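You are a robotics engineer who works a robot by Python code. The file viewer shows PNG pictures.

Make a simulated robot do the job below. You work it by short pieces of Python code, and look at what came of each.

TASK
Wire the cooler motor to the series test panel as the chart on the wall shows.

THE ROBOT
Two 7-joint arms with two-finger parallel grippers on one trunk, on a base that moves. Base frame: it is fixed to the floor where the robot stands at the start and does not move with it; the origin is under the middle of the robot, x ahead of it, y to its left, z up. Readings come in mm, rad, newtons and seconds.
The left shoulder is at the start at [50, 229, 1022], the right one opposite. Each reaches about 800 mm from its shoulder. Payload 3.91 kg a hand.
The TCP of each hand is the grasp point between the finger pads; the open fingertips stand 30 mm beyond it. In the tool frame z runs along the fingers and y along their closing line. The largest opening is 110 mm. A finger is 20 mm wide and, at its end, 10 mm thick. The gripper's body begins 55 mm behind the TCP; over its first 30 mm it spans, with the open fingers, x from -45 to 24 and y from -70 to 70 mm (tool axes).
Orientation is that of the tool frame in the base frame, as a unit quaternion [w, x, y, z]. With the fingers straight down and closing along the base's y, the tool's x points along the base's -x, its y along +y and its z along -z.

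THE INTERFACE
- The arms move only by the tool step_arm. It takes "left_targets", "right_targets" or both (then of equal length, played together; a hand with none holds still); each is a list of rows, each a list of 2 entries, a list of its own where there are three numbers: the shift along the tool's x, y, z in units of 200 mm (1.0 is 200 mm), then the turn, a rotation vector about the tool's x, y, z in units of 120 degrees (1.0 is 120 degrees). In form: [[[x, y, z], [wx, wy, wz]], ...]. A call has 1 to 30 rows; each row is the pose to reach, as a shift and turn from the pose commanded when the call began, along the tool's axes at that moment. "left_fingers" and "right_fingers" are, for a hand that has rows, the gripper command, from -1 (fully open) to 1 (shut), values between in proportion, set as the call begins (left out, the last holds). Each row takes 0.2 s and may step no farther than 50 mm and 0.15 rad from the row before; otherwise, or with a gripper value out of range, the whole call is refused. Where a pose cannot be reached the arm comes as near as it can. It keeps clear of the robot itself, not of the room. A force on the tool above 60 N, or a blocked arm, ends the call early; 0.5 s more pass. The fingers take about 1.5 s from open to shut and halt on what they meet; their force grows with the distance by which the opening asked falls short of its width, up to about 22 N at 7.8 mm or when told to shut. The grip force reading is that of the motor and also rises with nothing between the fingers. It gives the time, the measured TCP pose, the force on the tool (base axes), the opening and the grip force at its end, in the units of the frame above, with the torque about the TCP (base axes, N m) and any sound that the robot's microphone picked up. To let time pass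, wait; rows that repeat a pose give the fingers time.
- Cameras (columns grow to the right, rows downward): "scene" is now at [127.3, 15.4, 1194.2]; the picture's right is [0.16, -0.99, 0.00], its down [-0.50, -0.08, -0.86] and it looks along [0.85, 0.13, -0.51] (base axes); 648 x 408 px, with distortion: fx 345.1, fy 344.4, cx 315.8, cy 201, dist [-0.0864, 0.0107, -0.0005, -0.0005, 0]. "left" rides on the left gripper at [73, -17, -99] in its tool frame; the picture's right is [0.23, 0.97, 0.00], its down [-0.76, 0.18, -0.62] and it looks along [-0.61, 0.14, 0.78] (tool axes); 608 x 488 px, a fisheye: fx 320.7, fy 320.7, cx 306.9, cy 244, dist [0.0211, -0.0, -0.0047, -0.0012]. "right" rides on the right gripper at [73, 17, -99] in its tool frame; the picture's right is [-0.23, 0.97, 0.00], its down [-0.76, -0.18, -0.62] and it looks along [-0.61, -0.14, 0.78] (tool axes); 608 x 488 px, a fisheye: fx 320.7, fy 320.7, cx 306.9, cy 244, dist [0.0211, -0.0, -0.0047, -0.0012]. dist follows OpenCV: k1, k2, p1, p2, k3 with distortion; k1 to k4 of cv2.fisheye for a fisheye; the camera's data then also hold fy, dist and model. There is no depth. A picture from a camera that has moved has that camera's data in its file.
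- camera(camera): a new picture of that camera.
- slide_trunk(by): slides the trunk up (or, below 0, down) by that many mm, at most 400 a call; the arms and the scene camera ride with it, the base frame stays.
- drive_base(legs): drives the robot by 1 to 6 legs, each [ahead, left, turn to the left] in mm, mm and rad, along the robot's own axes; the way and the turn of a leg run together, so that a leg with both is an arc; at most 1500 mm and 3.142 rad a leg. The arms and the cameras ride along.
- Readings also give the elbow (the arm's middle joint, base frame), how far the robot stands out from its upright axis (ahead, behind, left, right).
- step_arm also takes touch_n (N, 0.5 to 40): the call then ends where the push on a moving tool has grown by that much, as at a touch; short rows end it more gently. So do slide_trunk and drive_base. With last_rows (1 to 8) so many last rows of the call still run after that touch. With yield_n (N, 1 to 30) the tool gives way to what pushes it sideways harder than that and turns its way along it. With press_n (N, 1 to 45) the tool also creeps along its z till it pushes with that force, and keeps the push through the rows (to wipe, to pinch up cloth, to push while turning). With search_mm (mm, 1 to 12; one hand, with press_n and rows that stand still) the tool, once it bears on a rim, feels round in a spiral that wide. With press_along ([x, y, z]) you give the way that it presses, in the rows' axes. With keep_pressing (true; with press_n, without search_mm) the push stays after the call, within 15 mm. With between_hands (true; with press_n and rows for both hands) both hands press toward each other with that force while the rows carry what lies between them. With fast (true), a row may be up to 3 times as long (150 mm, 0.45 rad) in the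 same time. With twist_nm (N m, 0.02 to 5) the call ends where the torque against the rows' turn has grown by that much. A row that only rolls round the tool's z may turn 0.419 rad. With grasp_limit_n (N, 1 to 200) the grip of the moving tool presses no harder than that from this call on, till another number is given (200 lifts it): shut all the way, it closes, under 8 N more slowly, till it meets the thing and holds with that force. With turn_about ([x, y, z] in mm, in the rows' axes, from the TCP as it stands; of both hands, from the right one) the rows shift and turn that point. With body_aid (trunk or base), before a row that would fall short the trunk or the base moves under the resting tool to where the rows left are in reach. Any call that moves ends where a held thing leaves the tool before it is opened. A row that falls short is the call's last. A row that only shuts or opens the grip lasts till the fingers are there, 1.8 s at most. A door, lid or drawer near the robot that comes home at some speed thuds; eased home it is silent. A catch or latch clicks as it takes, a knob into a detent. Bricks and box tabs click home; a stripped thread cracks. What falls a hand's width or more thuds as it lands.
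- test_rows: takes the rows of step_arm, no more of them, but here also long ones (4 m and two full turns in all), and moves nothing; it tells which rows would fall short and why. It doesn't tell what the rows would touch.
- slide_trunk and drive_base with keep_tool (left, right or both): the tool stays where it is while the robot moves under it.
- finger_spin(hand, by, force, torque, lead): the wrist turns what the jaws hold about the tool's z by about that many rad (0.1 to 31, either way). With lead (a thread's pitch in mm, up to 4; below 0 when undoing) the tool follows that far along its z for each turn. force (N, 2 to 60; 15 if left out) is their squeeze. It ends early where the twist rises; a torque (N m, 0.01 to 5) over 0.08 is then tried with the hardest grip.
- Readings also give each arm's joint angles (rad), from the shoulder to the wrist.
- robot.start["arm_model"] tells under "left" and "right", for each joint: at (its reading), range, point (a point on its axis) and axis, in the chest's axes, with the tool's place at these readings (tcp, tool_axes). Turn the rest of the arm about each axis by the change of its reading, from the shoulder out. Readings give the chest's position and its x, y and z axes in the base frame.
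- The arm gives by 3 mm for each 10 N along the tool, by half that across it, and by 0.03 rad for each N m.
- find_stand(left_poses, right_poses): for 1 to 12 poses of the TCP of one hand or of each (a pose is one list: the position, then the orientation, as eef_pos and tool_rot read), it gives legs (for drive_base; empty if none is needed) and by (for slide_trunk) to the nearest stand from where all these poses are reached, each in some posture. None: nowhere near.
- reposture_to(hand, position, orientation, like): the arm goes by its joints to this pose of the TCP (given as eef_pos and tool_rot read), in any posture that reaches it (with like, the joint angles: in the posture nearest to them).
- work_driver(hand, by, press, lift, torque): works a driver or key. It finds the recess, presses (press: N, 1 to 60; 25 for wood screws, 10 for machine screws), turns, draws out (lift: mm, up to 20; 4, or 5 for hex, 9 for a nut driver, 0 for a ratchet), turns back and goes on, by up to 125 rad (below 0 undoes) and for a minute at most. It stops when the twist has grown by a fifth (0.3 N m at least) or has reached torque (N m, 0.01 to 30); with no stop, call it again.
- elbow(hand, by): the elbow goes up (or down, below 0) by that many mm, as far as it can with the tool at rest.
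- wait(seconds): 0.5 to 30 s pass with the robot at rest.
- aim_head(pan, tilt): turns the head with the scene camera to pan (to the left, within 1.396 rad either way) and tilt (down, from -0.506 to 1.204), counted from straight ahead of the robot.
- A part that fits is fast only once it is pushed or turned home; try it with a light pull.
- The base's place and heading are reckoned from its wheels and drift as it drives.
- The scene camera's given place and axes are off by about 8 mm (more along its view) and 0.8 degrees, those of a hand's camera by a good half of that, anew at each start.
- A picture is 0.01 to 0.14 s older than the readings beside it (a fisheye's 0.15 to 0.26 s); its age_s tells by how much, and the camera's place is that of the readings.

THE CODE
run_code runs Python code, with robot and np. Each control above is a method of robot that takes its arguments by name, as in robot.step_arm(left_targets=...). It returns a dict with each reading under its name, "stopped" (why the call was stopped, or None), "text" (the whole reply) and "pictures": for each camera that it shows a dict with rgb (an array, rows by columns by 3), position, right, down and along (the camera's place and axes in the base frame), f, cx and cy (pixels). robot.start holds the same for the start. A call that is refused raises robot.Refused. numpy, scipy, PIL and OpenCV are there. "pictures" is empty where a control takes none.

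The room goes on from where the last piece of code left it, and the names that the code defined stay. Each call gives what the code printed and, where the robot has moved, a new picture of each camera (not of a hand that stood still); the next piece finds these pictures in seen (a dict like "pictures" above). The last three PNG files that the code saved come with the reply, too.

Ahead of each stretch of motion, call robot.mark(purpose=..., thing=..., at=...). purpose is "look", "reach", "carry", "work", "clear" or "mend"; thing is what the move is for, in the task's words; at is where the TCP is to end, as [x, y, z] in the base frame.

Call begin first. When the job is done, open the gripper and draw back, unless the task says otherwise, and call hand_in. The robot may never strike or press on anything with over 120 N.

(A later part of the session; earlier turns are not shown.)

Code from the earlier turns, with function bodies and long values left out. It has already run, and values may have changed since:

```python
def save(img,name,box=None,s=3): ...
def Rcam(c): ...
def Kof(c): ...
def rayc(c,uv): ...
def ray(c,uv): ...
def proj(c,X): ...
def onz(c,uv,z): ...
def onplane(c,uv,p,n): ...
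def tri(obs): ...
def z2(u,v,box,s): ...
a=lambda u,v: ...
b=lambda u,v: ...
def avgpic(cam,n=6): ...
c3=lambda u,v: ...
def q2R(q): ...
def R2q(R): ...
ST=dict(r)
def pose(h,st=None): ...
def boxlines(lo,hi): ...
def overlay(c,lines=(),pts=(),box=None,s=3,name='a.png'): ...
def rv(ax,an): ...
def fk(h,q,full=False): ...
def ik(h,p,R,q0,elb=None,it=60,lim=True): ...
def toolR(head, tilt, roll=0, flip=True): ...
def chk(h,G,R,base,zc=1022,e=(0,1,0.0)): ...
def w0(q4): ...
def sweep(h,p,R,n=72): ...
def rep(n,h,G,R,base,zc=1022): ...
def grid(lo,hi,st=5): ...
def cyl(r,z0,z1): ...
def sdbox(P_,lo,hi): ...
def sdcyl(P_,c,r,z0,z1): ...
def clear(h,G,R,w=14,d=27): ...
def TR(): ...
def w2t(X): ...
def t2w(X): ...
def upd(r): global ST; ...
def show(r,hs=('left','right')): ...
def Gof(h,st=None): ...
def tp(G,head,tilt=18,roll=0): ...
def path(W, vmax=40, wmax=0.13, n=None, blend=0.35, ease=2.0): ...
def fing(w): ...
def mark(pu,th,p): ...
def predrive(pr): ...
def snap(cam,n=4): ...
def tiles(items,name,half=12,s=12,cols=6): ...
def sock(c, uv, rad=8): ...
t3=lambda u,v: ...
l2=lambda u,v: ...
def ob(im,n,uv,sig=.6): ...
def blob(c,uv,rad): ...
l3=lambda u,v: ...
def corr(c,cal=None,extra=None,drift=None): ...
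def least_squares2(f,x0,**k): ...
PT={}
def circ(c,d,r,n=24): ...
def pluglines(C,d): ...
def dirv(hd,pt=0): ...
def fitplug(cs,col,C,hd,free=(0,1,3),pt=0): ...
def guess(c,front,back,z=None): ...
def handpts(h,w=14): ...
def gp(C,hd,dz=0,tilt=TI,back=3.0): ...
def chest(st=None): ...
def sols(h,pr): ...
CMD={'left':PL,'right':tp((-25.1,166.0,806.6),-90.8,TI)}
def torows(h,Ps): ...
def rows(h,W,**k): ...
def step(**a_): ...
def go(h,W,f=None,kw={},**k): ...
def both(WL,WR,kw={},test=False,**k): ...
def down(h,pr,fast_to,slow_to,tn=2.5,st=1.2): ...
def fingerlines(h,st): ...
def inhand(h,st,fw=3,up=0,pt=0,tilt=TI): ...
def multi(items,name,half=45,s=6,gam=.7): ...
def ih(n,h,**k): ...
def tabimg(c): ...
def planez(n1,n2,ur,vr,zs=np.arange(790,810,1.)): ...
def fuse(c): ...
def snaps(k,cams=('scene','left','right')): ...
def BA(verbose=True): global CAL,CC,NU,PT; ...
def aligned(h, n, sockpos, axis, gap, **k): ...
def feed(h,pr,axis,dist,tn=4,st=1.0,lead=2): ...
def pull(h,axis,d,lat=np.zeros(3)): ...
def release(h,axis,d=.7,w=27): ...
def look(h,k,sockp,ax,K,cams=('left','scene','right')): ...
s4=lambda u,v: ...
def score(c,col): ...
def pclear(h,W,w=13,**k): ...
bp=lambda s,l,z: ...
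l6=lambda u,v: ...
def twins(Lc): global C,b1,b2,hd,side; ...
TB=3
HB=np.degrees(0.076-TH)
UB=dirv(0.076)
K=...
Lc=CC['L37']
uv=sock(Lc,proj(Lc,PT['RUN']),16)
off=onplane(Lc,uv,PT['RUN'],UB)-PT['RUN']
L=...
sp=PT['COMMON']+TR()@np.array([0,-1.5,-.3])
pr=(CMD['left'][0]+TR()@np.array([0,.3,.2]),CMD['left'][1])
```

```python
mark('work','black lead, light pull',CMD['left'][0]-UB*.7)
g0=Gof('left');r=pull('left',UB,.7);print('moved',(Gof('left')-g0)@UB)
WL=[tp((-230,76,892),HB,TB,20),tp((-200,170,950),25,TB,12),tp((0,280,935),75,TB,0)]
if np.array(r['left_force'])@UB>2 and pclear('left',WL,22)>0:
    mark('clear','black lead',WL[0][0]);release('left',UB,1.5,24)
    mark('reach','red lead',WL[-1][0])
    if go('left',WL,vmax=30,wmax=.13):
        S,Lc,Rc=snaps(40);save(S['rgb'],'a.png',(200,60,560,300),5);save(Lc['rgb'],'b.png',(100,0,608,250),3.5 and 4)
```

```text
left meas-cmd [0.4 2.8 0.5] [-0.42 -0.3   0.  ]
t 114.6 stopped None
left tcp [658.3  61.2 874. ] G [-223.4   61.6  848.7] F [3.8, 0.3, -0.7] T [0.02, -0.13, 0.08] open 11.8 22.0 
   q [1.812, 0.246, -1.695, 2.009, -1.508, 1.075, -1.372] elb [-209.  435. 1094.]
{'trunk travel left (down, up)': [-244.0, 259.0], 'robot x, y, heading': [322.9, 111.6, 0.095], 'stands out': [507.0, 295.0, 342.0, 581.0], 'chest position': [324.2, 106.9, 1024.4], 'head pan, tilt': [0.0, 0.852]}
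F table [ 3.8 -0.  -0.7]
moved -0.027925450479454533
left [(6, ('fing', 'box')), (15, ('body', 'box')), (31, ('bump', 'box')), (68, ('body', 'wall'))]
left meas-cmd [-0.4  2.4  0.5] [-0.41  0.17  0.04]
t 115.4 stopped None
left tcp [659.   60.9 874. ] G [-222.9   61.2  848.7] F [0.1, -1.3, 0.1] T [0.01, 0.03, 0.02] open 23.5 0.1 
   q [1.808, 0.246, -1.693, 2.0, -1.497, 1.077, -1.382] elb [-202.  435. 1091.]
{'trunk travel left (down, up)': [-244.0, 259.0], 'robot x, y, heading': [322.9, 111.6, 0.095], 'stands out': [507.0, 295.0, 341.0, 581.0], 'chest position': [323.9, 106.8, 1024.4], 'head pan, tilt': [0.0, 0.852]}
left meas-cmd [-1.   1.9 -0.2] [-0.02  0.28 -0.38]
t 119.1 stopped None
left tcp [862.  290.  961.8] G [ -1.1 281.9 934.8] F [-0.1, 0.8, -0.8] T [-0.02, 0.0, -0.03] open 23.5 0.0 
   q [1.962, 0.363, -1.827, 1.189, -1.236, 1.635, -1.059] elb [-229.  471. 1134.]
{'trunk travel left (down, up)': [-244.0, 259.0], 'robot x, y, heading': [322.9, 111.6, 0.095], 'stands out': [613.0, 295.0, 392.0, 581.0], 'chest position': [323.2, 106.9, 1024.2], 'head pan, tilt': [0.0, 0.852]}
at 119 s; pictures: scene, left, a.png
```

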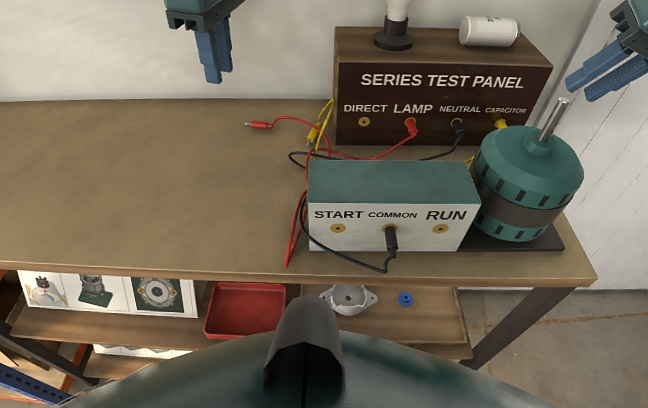

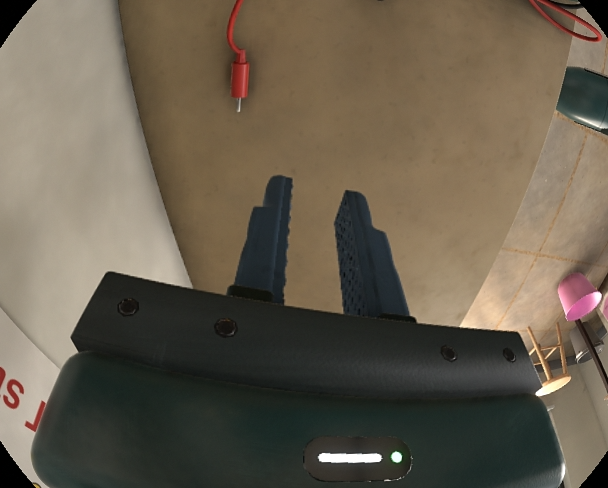

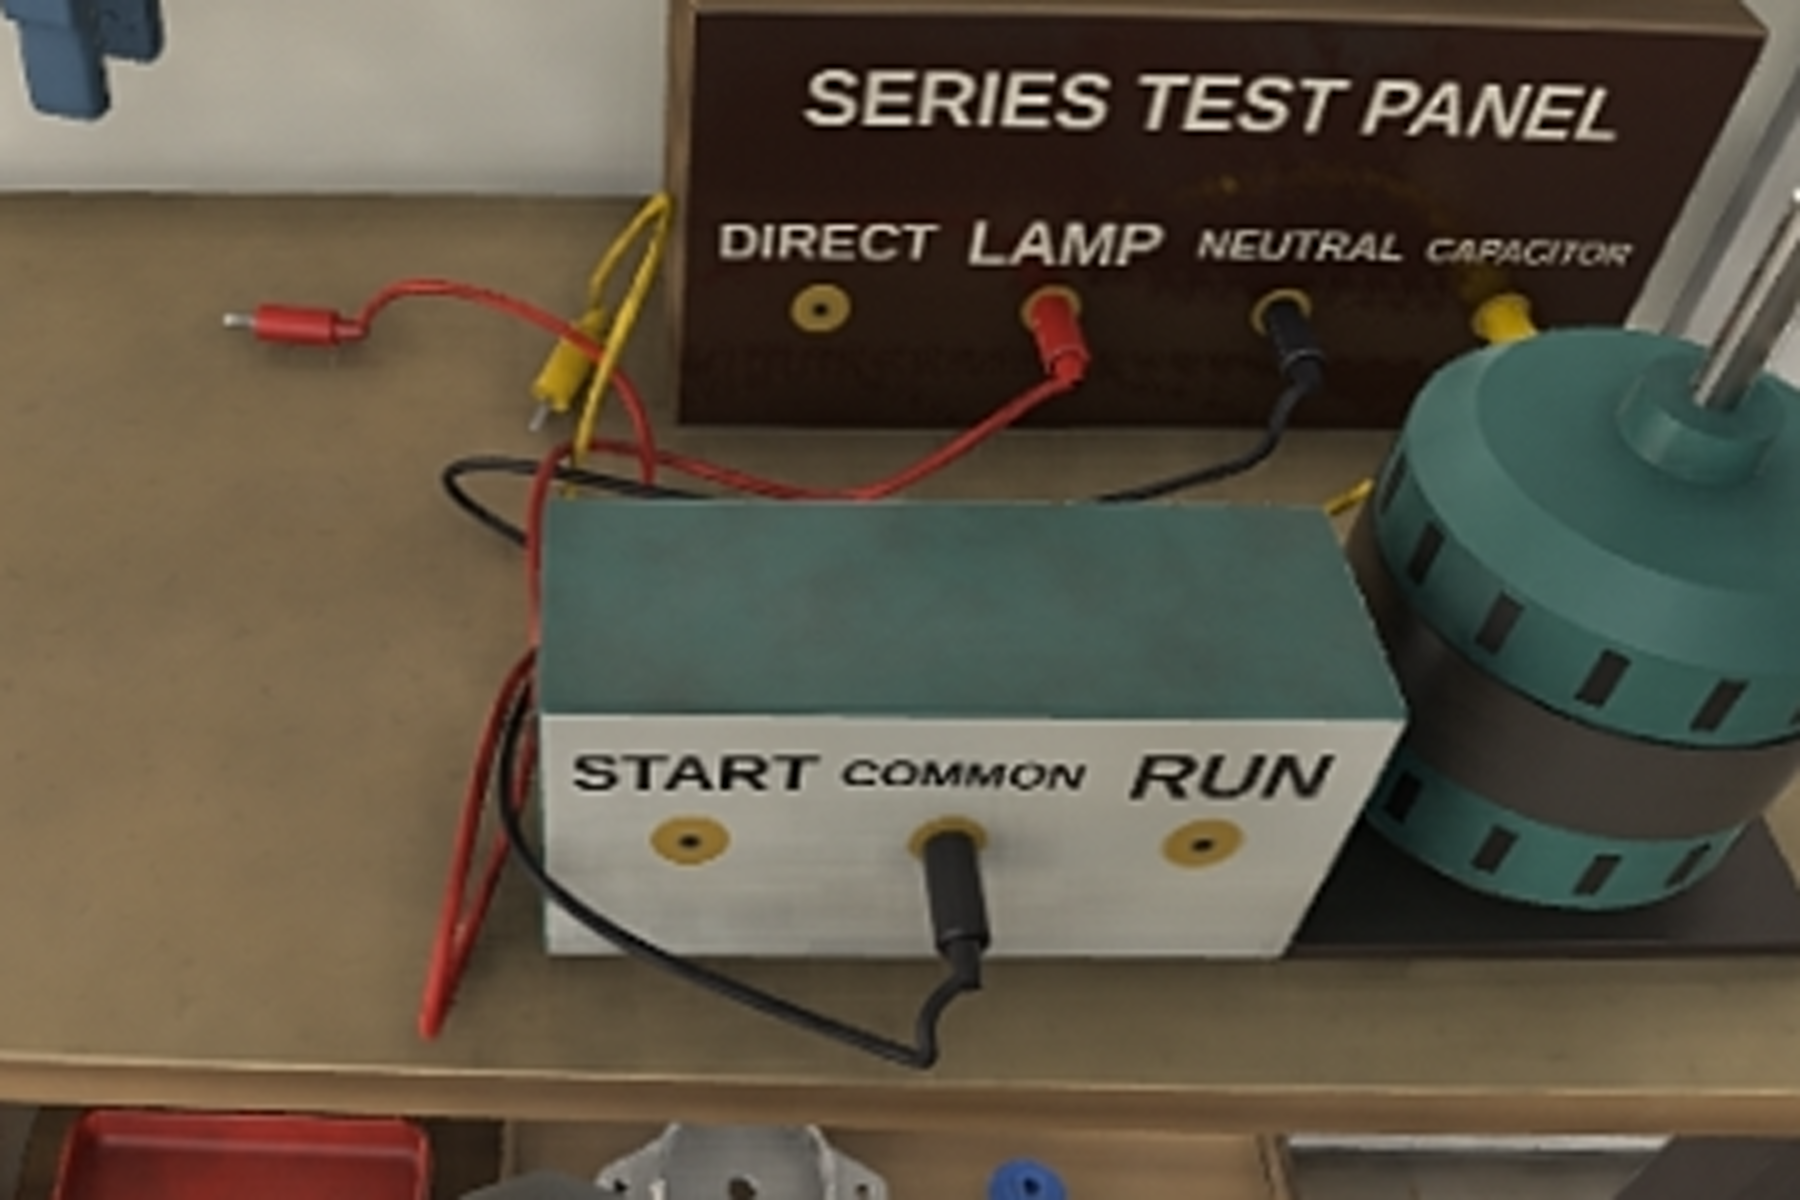

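```python
fitplug([Lc,S],'r',*guess(Lc,(239,96),(241,64)),free=(0,1,2,3,4));r1=fitplug([Lc,S],'r',*guess(Lc,(239,96),(241,64)))
C,hd,_=r1;PL=gp(C,hd,dz=18,tilt=TB,back=2)
if pclear('left',[PL,gp(C,hd,dz=-2,tilt=TB,back=2)],24)>5:
    mark('reach','red lead',PL[0])
    go('left',[gp(C,hd,dz=55,tilt=TB,back=2),PL],f=fing(28),vmax=28)
    S,Lc=snaps(41,('scene','left'))
    fitplug([Lc,CC['L40'],CC['S40']],'r',*r1[:2],free=(0,1,2,3,4));r1=fitplug([Lc],'r',*r1[:2])
    overlay(Lc,pluglines(r1[0],dirv(r1[1]))+fingerlines('left',Lc['st']),[],(150,0,608,260),4,'d.png')
```

```text
r C [ 54.6 247.3 805.7] hd 80.3 pt -0.9 r,L [ 6.5 27.5] cost -0.69
r C [ 54.4 247.2 806.2] hd 80.6 pt 0.0 r,L [ 6.5 27.5] cost -0.69
left [(14, ('body', 'wall')), (17, ('cam', 'panel')), (35, ('flange', 'wall')), (43, ('bump', 'wall'))]
left meas-cmd [-2.1  0.5  0.3] [ 0.1   0.11 -0.17]
t 120.9 stopped None
left tcp [918.2 258.7 851.5] G [ 52.  245.8 824.5] F [0.6, -0.2, -0.3] T [0.01, -0.04, 0.03] open 27.8 0.0 
   q [1.726, 0.143, -1.876, 0.841, -1.312, 1.496, -1.08] elb [-197.  399. 1067.]
{'trunk travel left (down, up)': [-244.0, 259.0], 'robot x, y, heading': [322.9, 111.6, 0.095], 'stands out': [665.0, 295.0, 326.0, 581.0], 'chest position': [323.1, 106.9, 1024.2], 'head pan, tilt': [0.0, 0.852]}
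r C [ 54.4 246.7 805.4] hd 80.7 pt -3.5 r,L [ 6.5 27.5] cost -0.61
r C [ 54.2 245.1 806.2] hd 81.4 pt 0.0 r,L [ 6.5 27.5] cost -0.48
at 121 s; pictures: scene, left, d.png
```

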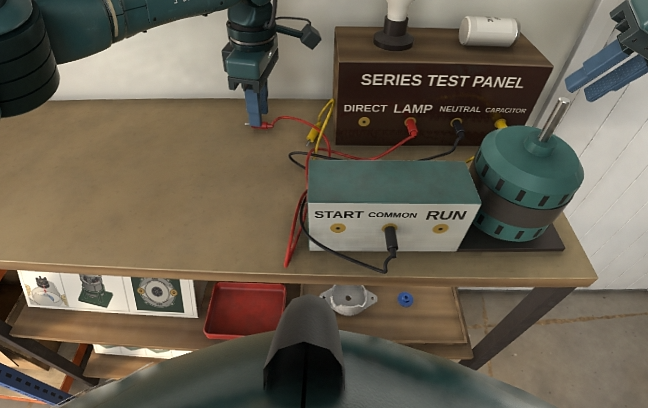

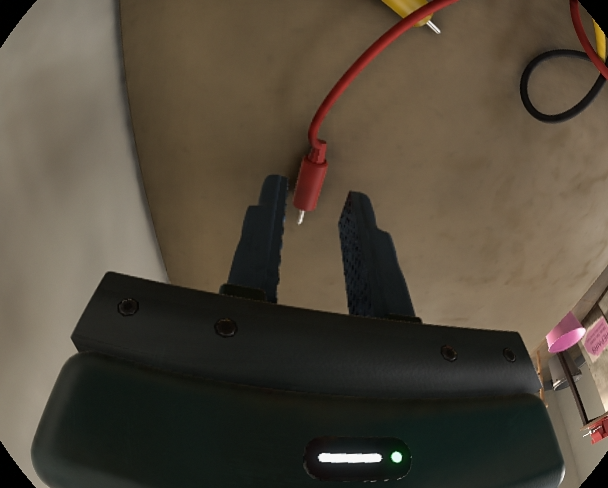

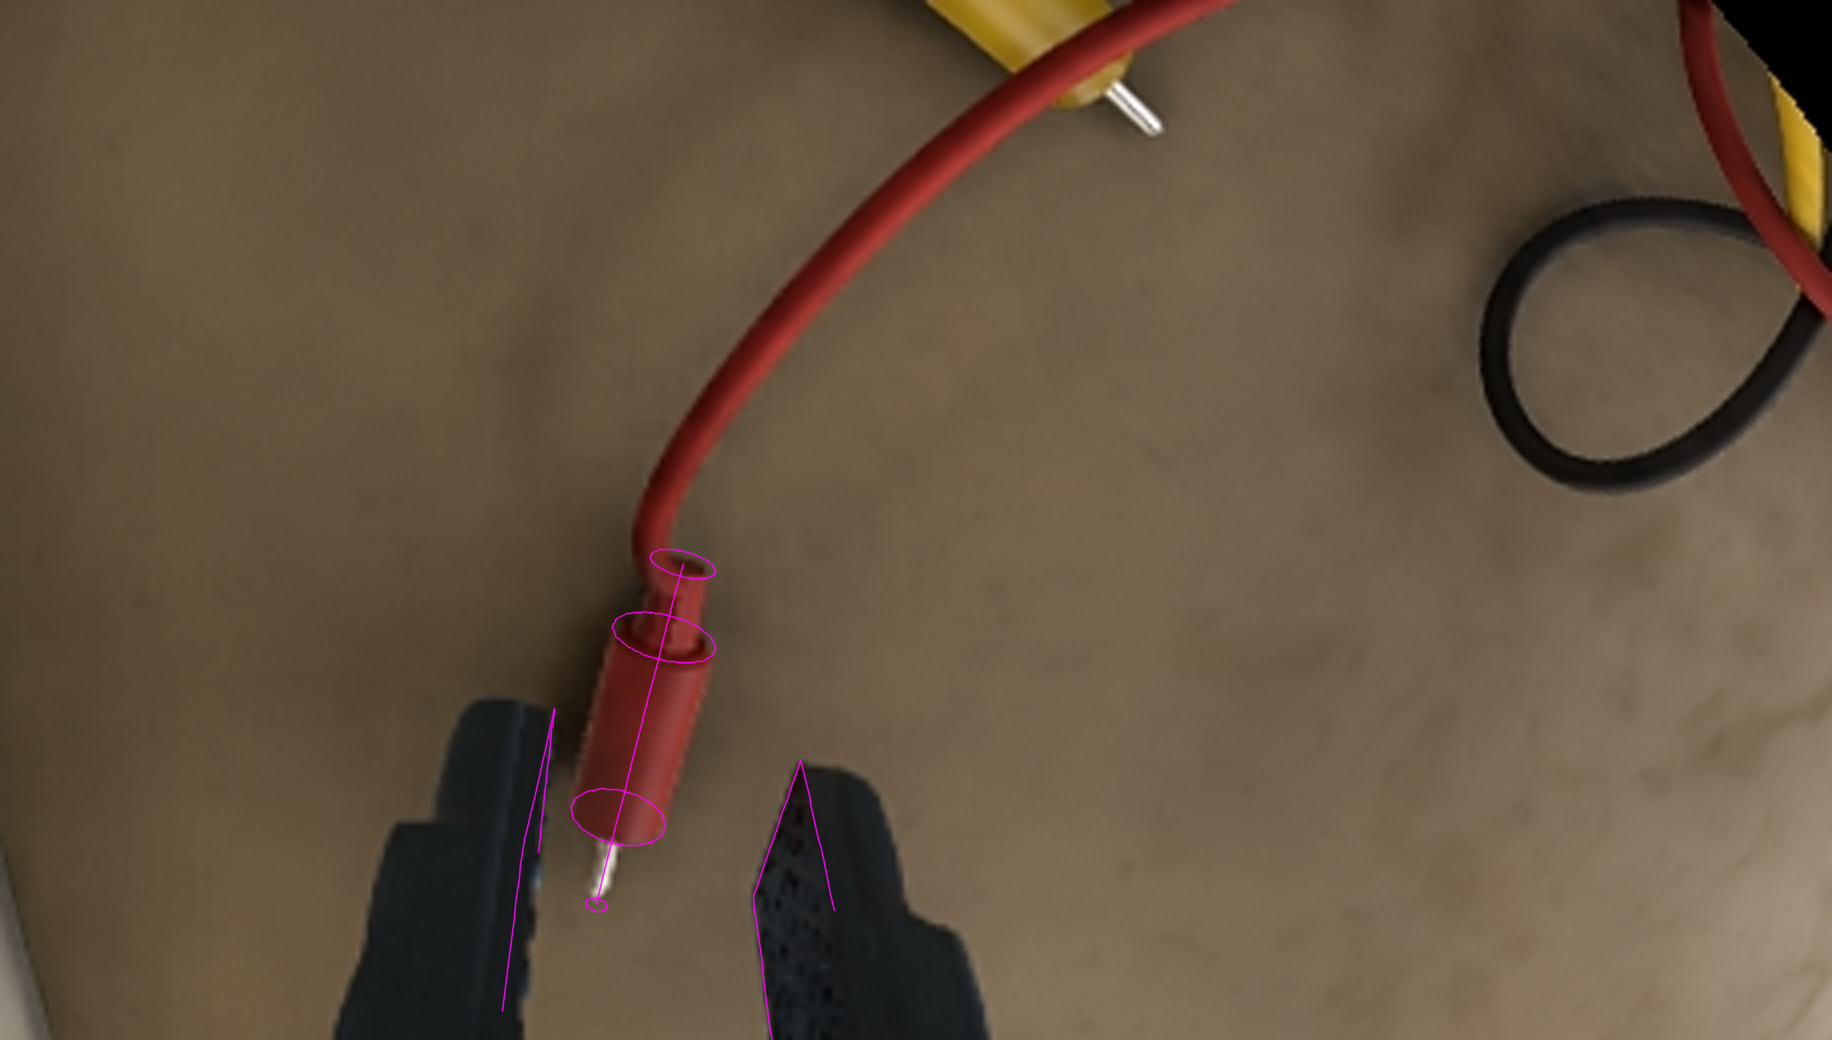

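```python
C,hd,_=r1;PL=gp(C+TR()@np.array([.7,.3,0]),hd,dz=-2,tilt=TB,back=2)
r=down('left',PL,809,804.3,tn=3,st=2.4)
r=step(left_targets=torows('left',[CMD['left']]),left_fingers=1)
S,Lc=snaps(42,('scene','left'));K=dict(fw=2.2,up=1.6,tilt=TB)
multi([ih(n,'left',**K) for n in('L36','L42','S42')],'a.png',52)
```

```text
left meas-cmd [-1.8  0.3 -0.7] [ 0.02  0.18 -0.17]
t 122.5 stopped None
left tcp [919.2 256.8 830.6] G [ 52.7 243.8 803.6] F [0.2, 1.0, 0.5] T [-0.02, -0.04, -0.01] open 27.8 0.0 
   q [1.689, 0.133, -1.885, 0.827, -1.325, 1.463, -1.063] elb [-197.  400. 1056.]
{'trunk travel left (down, up)': [-244.0, 259.0], 'robot x, y, heading': [322.9, 111.6, 0.095], 'stands out': [666.0, 295.0, 323.0, 581.0], 'chest position': [323.1, 106.9, 1024.2], 'head pan, tilt': [0.0, 0.852]}
left meas-cmd [-1.8  0.4 -0.8] [ 0.02  0.18 -0.17]
t 123.3 stopped None
left tcp [919.2 256.9 830.5] G [ 52.7 243.9 803.5] F [-0.4, 0.5, 0.2] T [0.02, -0.01, 0.03] open 11.6 21.8 
   q [1.689, 0.133, -1.885, 0.827, -1.325, 1.463, -1.063] elb [-197.  400. 1056.]
{'trunk travel left (down, up)': [-244.0, 259.0], 'robot x, y, heading': [322.9, 111.6, 0.095], 'stands out': [666.0, 295.0, 323.0, 581.0], 'chest position': [323.1, 106.9, 1024.2], 'head pan, tilt': [0.0, 0.852]}
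at 123 s; pictures: scene, left, a.png
```

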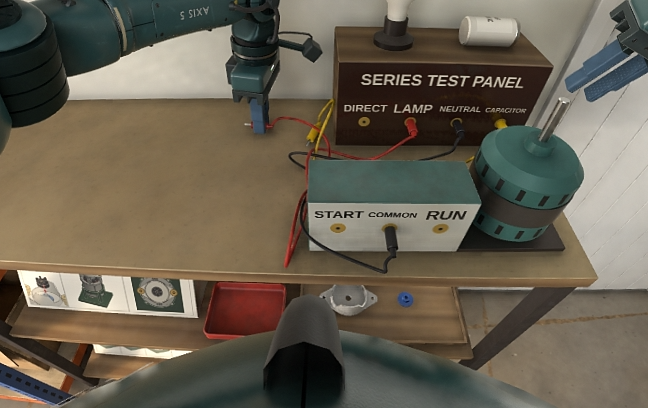

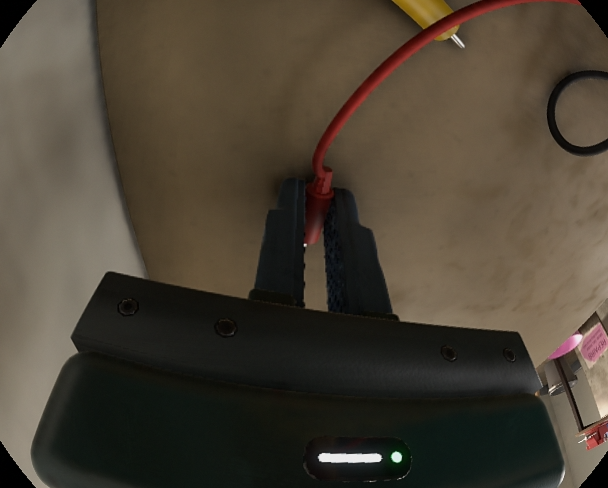

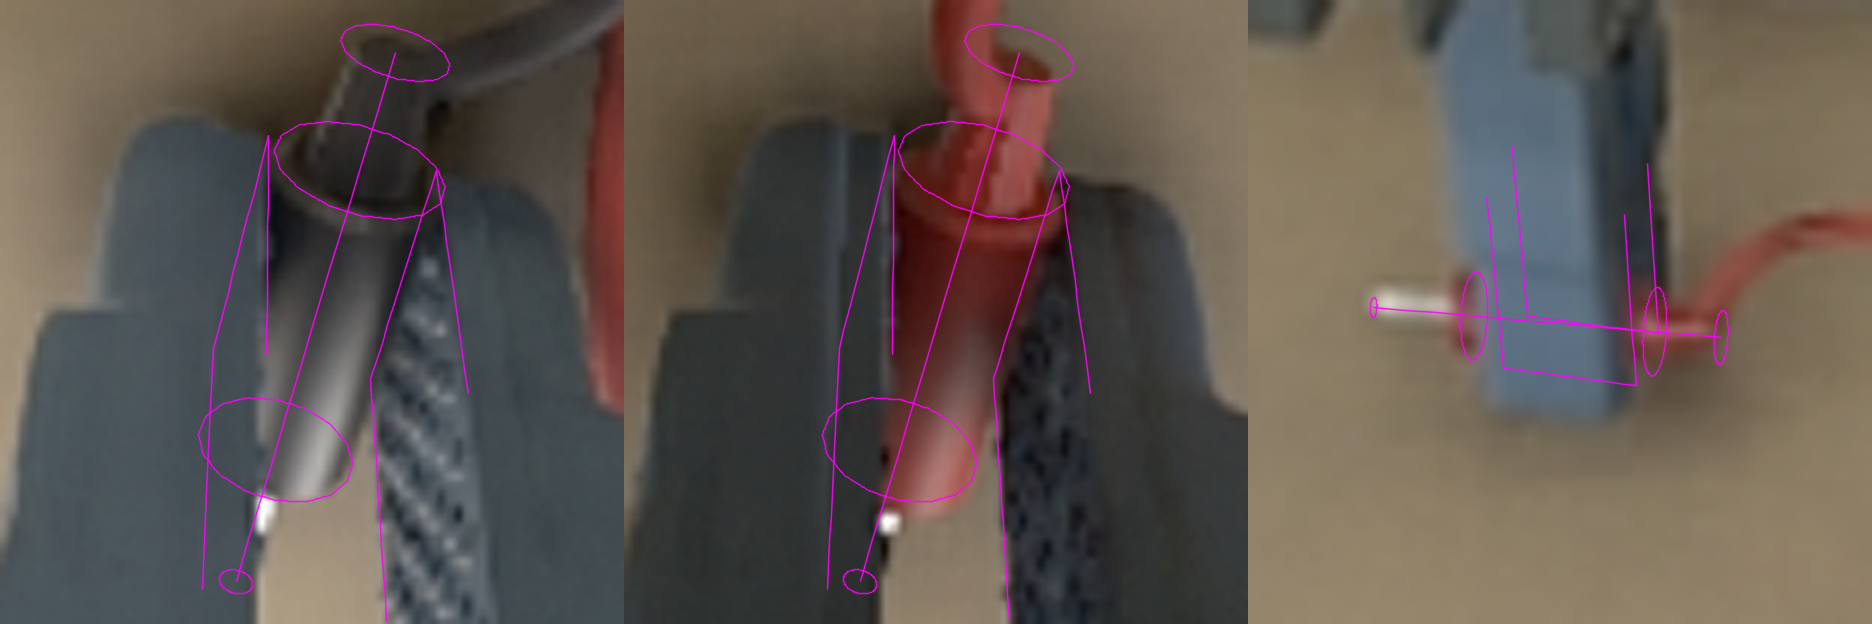

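```python
K=dict(fw=3.2,up=2.4,tilt=TB)
WL=[tp((45,250,845),78,TB),tp((-95,215,915),48,TB,5),tp((-215,95,922),12,TB,15)]
if pclear('left',WL)>5:
    mark('carry','red lead to RUN',WL[-1][0])
    if go('left',WL,vmax=20,wmax=.125,ease=2):
        S,Lc,Rc=snaps(43);save(S['rgb'],'a.png',(200,60,560,300),5);save(Rc['rgb'],'c.png',(300,0,608,180),5)
```

```text
left [(15, ('body', 'wall')), (15, ('cam', 'panel')), (17, ('fing', 'box')), (35, ('flange', 'wall'))]
left meas-cmd [-1.6  0.7  0.8] [-0.23  0.12  0.07]
t 127.9 stopped None
left tcp [660.9  92.8 948.8] G [-216.6   95.6  922.8] F [0.4, 0.0, -0.4] T [0.01, -0.03, 0.02] open 11.6 22.0 
   q [1.991, 0.298, -1.6, 1.988, -1.299, 1.264, -1.23] elb [-229.  451. 1144.]
{'trunk travel left (down, up)': [-244.0, 259.0], 'robot x, y, heading': [322.9, 111.6, 0.095], 'stands out': [507.0, 295.0, 352.0, 581.0], 'chest position': [322.3, 107.3, 1022.6], 'head pan, tilt': [0.0, 0.852]}
at 129 s; pictures: scene, left, a.png, c.png
```

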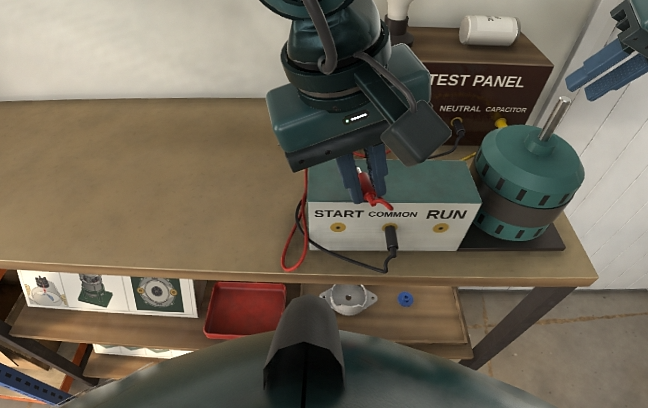

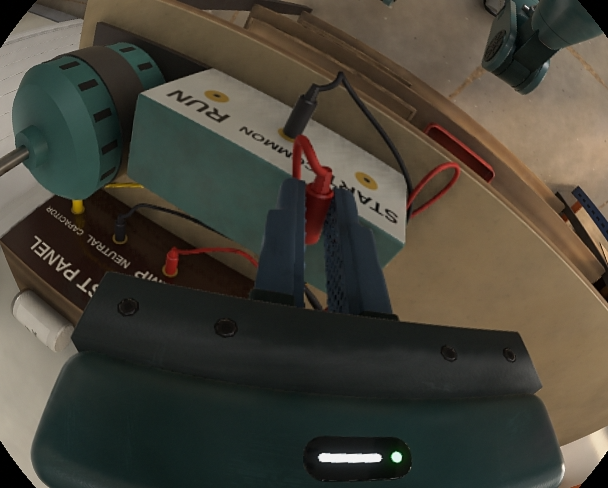

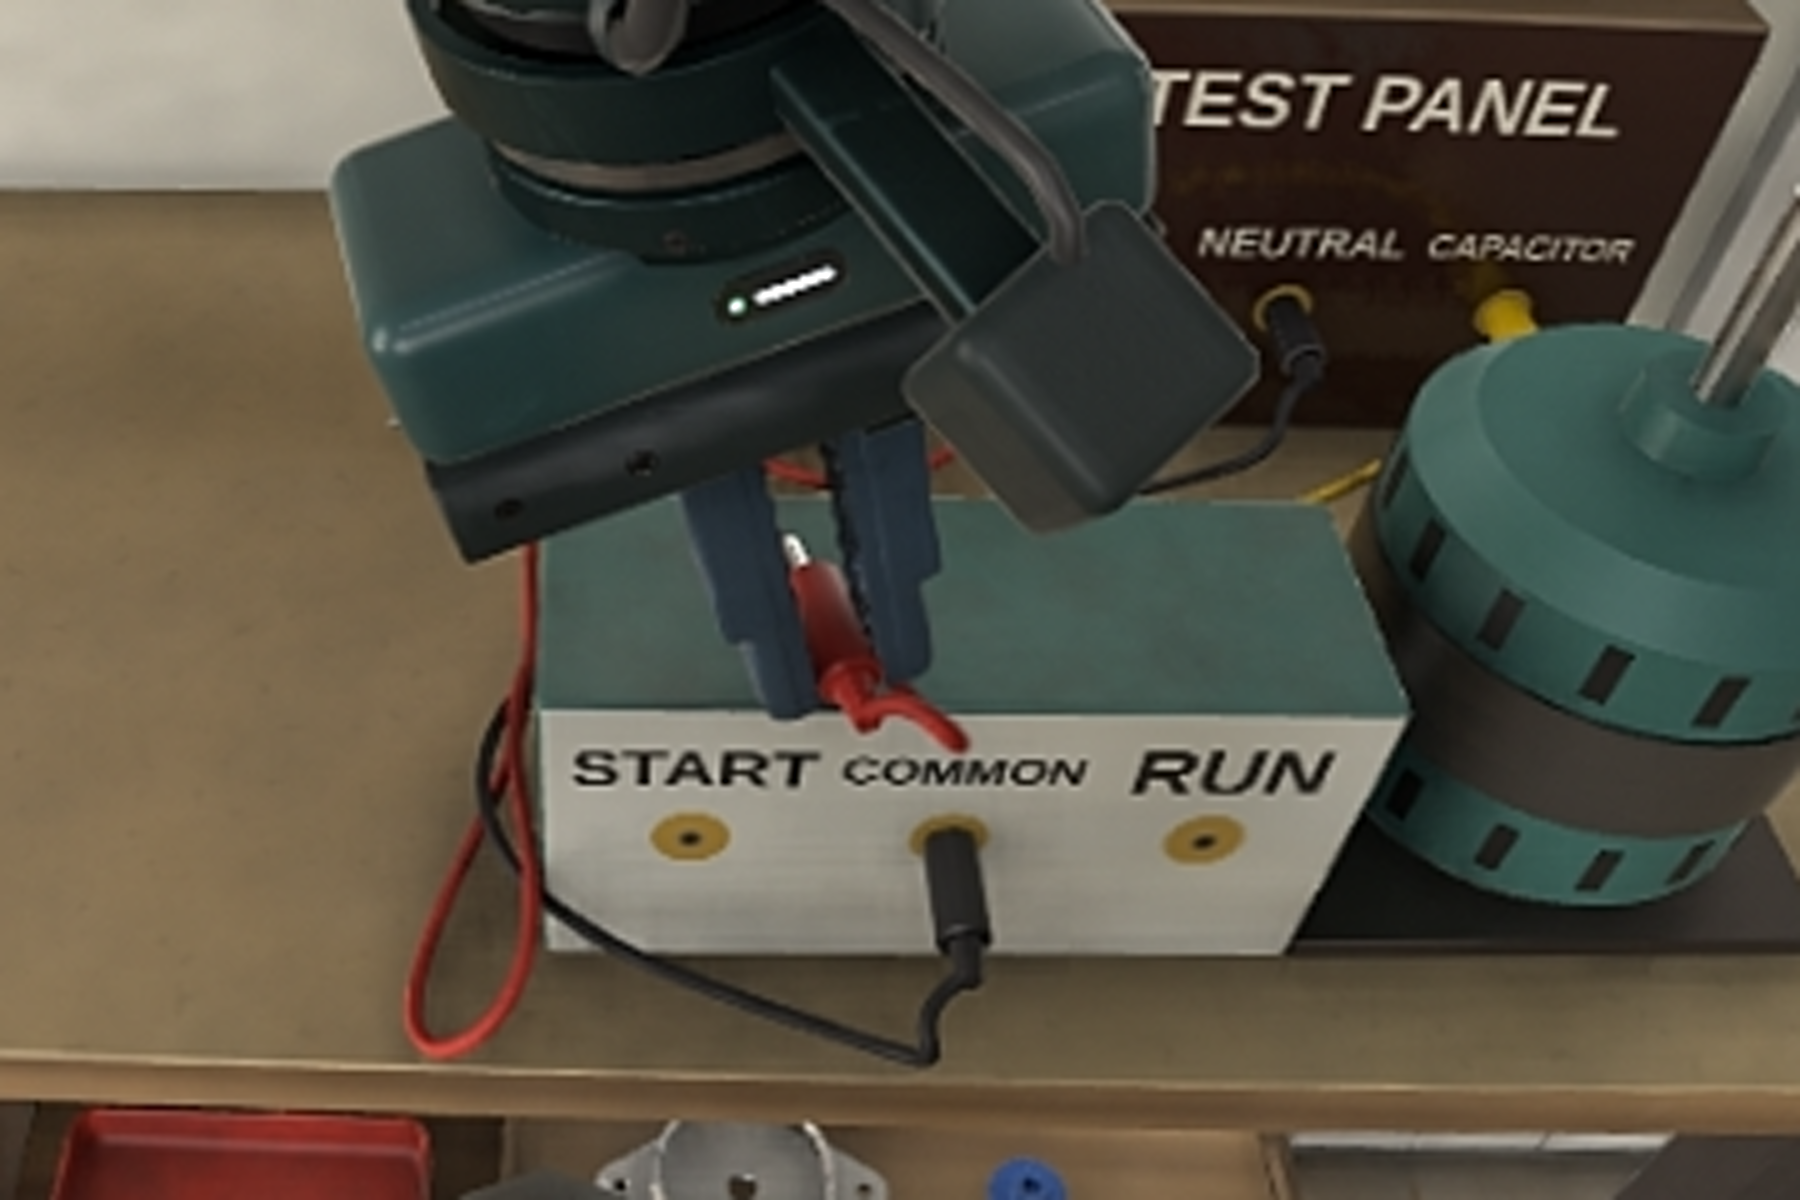

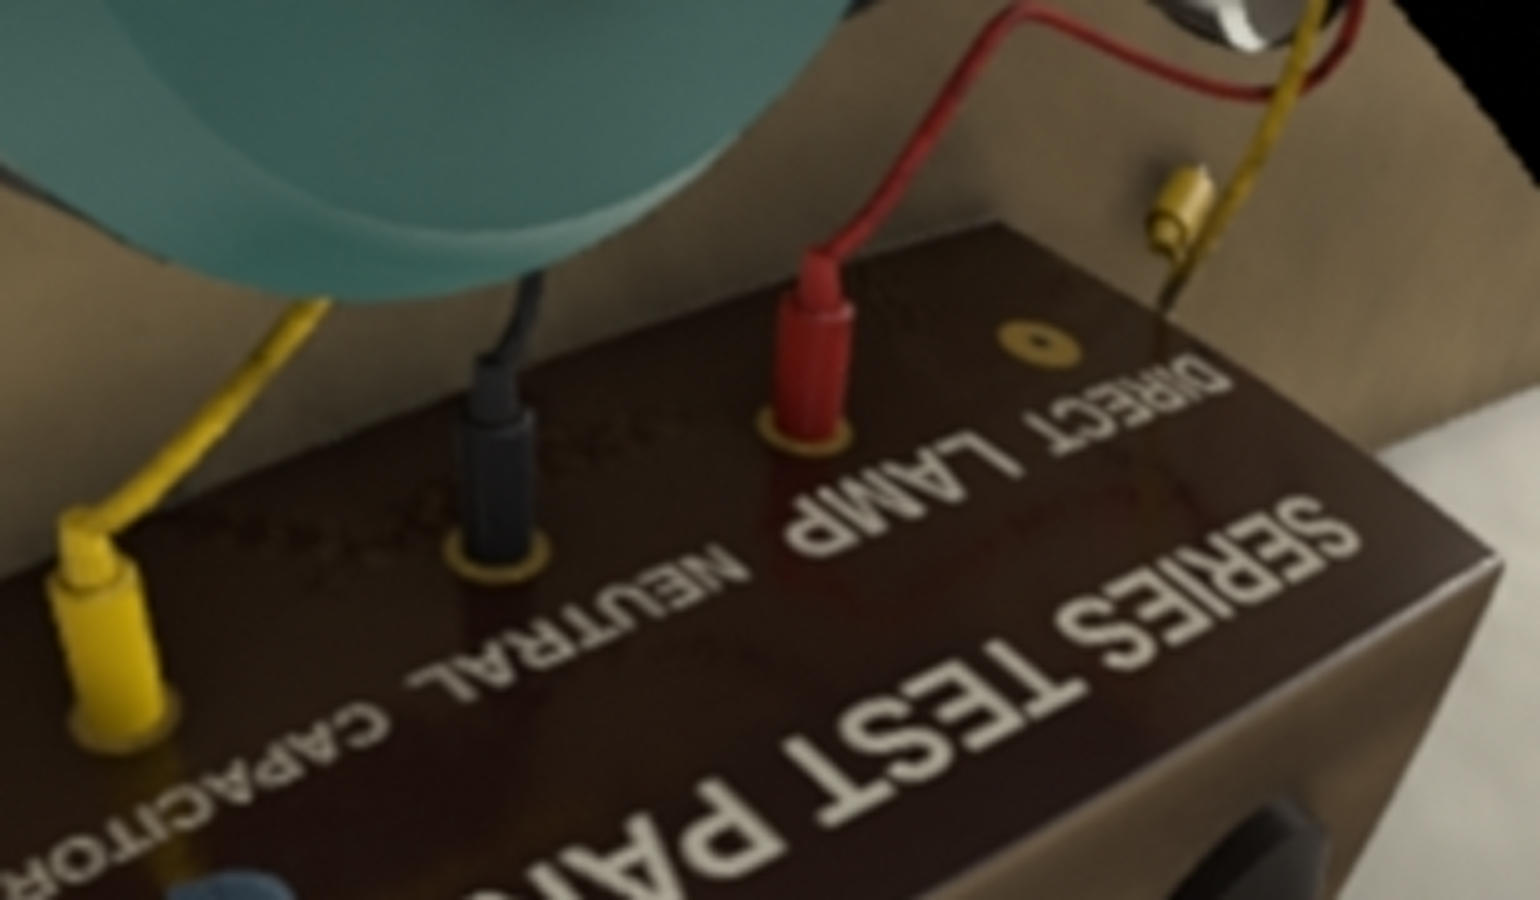

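```python
WL=[tp((-236,10,930),0,TB,10),tp((-250,-2,912),HB,TB,12)]
if pclear('left',WL)>5:
    if go('left',WL,vmax=14,wmax=.125,ease=2):
        S,Lc,Rc=snaps(44);save(S['rgb'],'a.png',(200,60,560,300),5);save(Lc['rgb'],'c.png',(150,60,500,340),4)
```

```text
left [(20, ('fing', 'box')), (67, ('fing', 'motor')), (89, ('body', 'box')), (99, ('bump', 'box'))]
left meas-cmd [1.2 2.6 1.8] [ 0.13 -0.45  0.22]
t 131.6 stopped None
left tcp [638.9  -5.6 940.2] G [-248.6    0.6  913.8] F [3.9, 4.5, 0.5] T [0.14, -0.09, -0.02] open 11.6 22.4 
   q [1.97, -0.047, -1.576, 1.744, -1.279, 1.29, -1.361] elb [-220.  342. 1147.]
{'trunk travel left (down, up)': [-244.0, 259.0], 'robot x, y, heading': [322.9, 111.6, 0.095], 'stands out': [507.0, 295.0, 295.0, 581.0], 'chest position': [323.4, 107.5, 1024.6], 'head pan, tilt': [0.0, 0.852]}
at 136 s; pictures: scene, left, a.png, c.png
```

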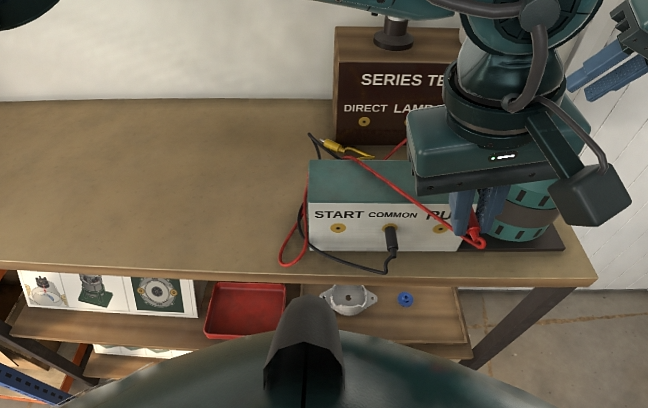

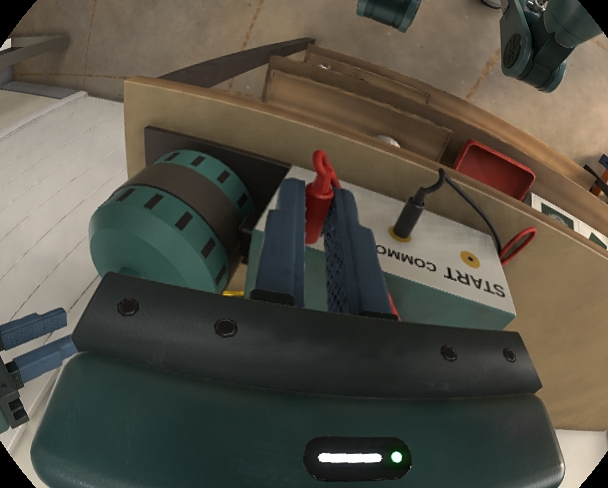

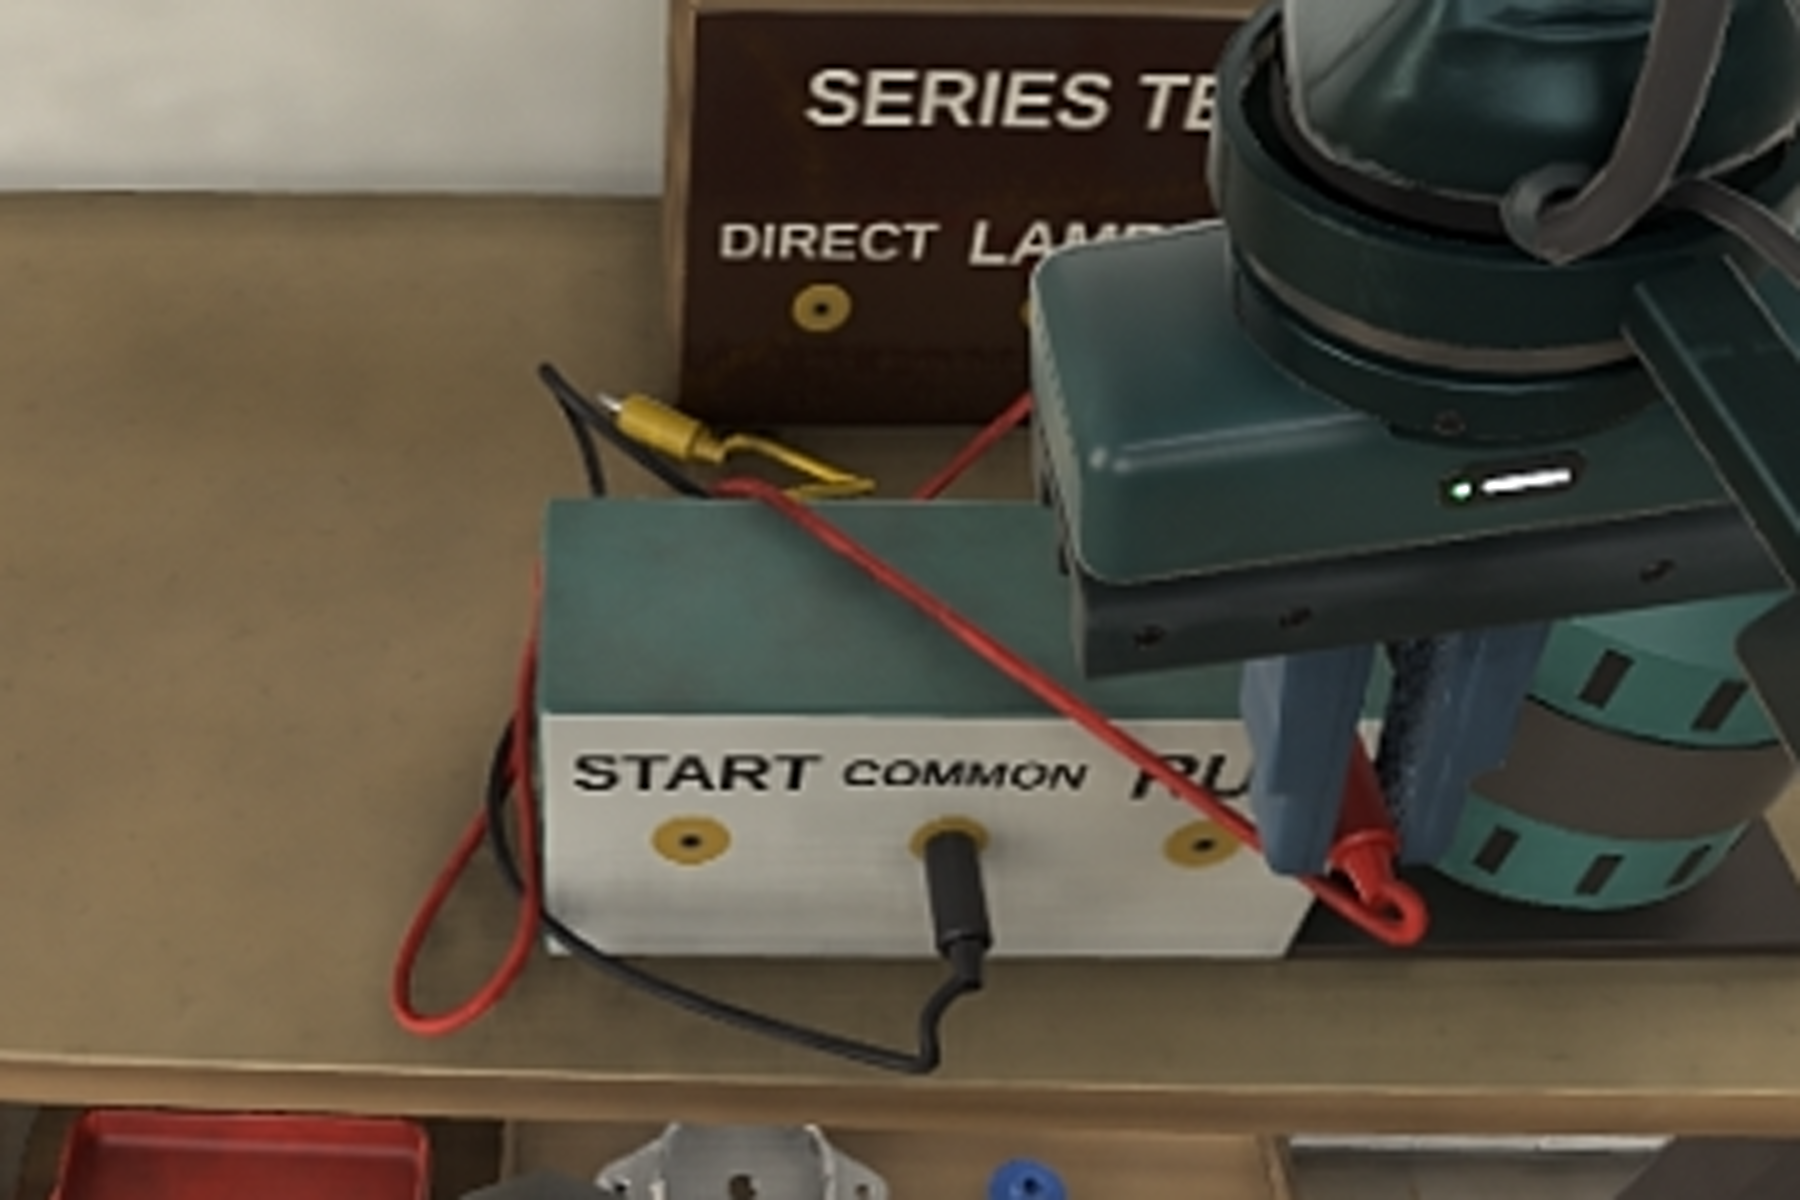

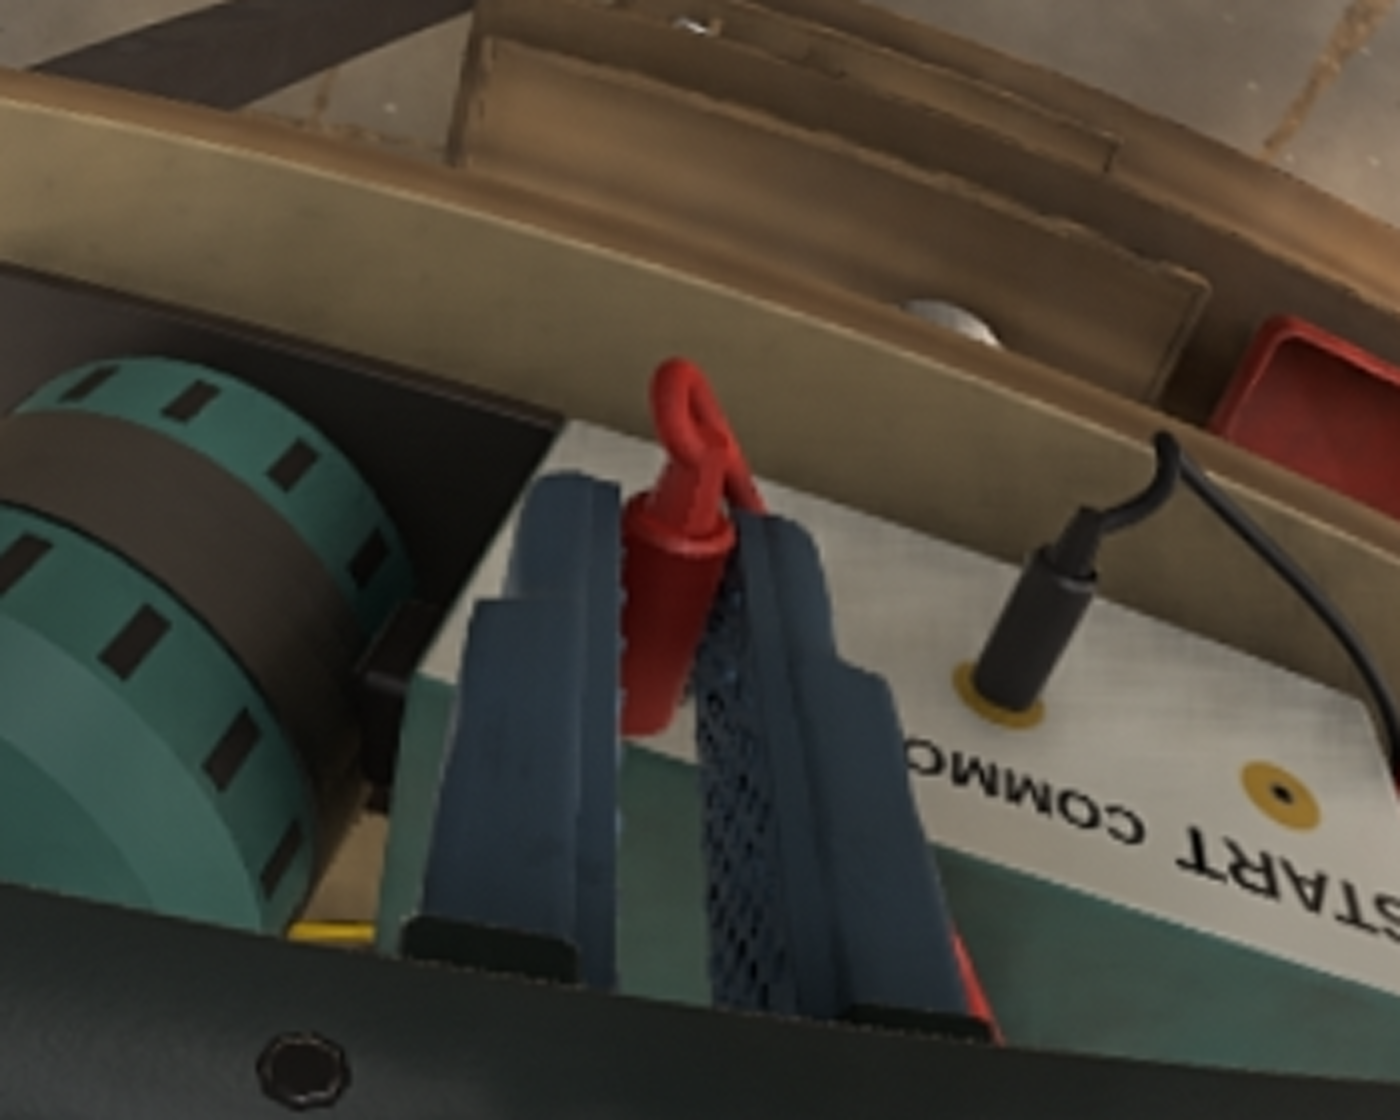

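```python
WR=[tp((-62,-90,965),-35,5,-5),tp((-75,72,935),-90,-15,0)]
if pclear('right',WR,27)>8:
    mark('look','tangle of the leads',WR[-1][0])
    if go('right',WR,vmax=30,wmax=.13):
        S,Lc,Rc=snaps(45);save(Rc['rgb'],'a.png',(100,0,480,240),5);print(ST['left_force'])
```

```text
right [(35, ('body', 'lamp')), (36, ('fing', 'motor')), (48, ('fing', 'shaft')), (49, ('body', 'shaft'))]
right meas-cmd [0.6 1.1 0.5] [ 0.29 -0.02 -0.17]
t 140.0 stopped None
right tcp [808.6  69.9 961.6] G [-74.3  73.3 935.6] F [0.5, 0.3, 0.3] T [-0.04, -0.05, 0.03] open 26.3 0.1 
   q [2.054, 0.539, -1.866, 1.583, -1.009, 1.316, -0.611] elb [-257. -223. 1151.]
{'trunk travel left (down, up)': [-244.0, 259.0], 'robot x, y, heading': [322.9, 111.6, 0.095], 'stands out': [537.0, 295.0, 295.0, 441.0], 'chest position': [323.1, 107.4, 1024.5], 'head pan, tilt': [0.0, 0.852]}
[1.2, 2.2, 0.7]
at 144 s; pictures: scene, right, a.png
```

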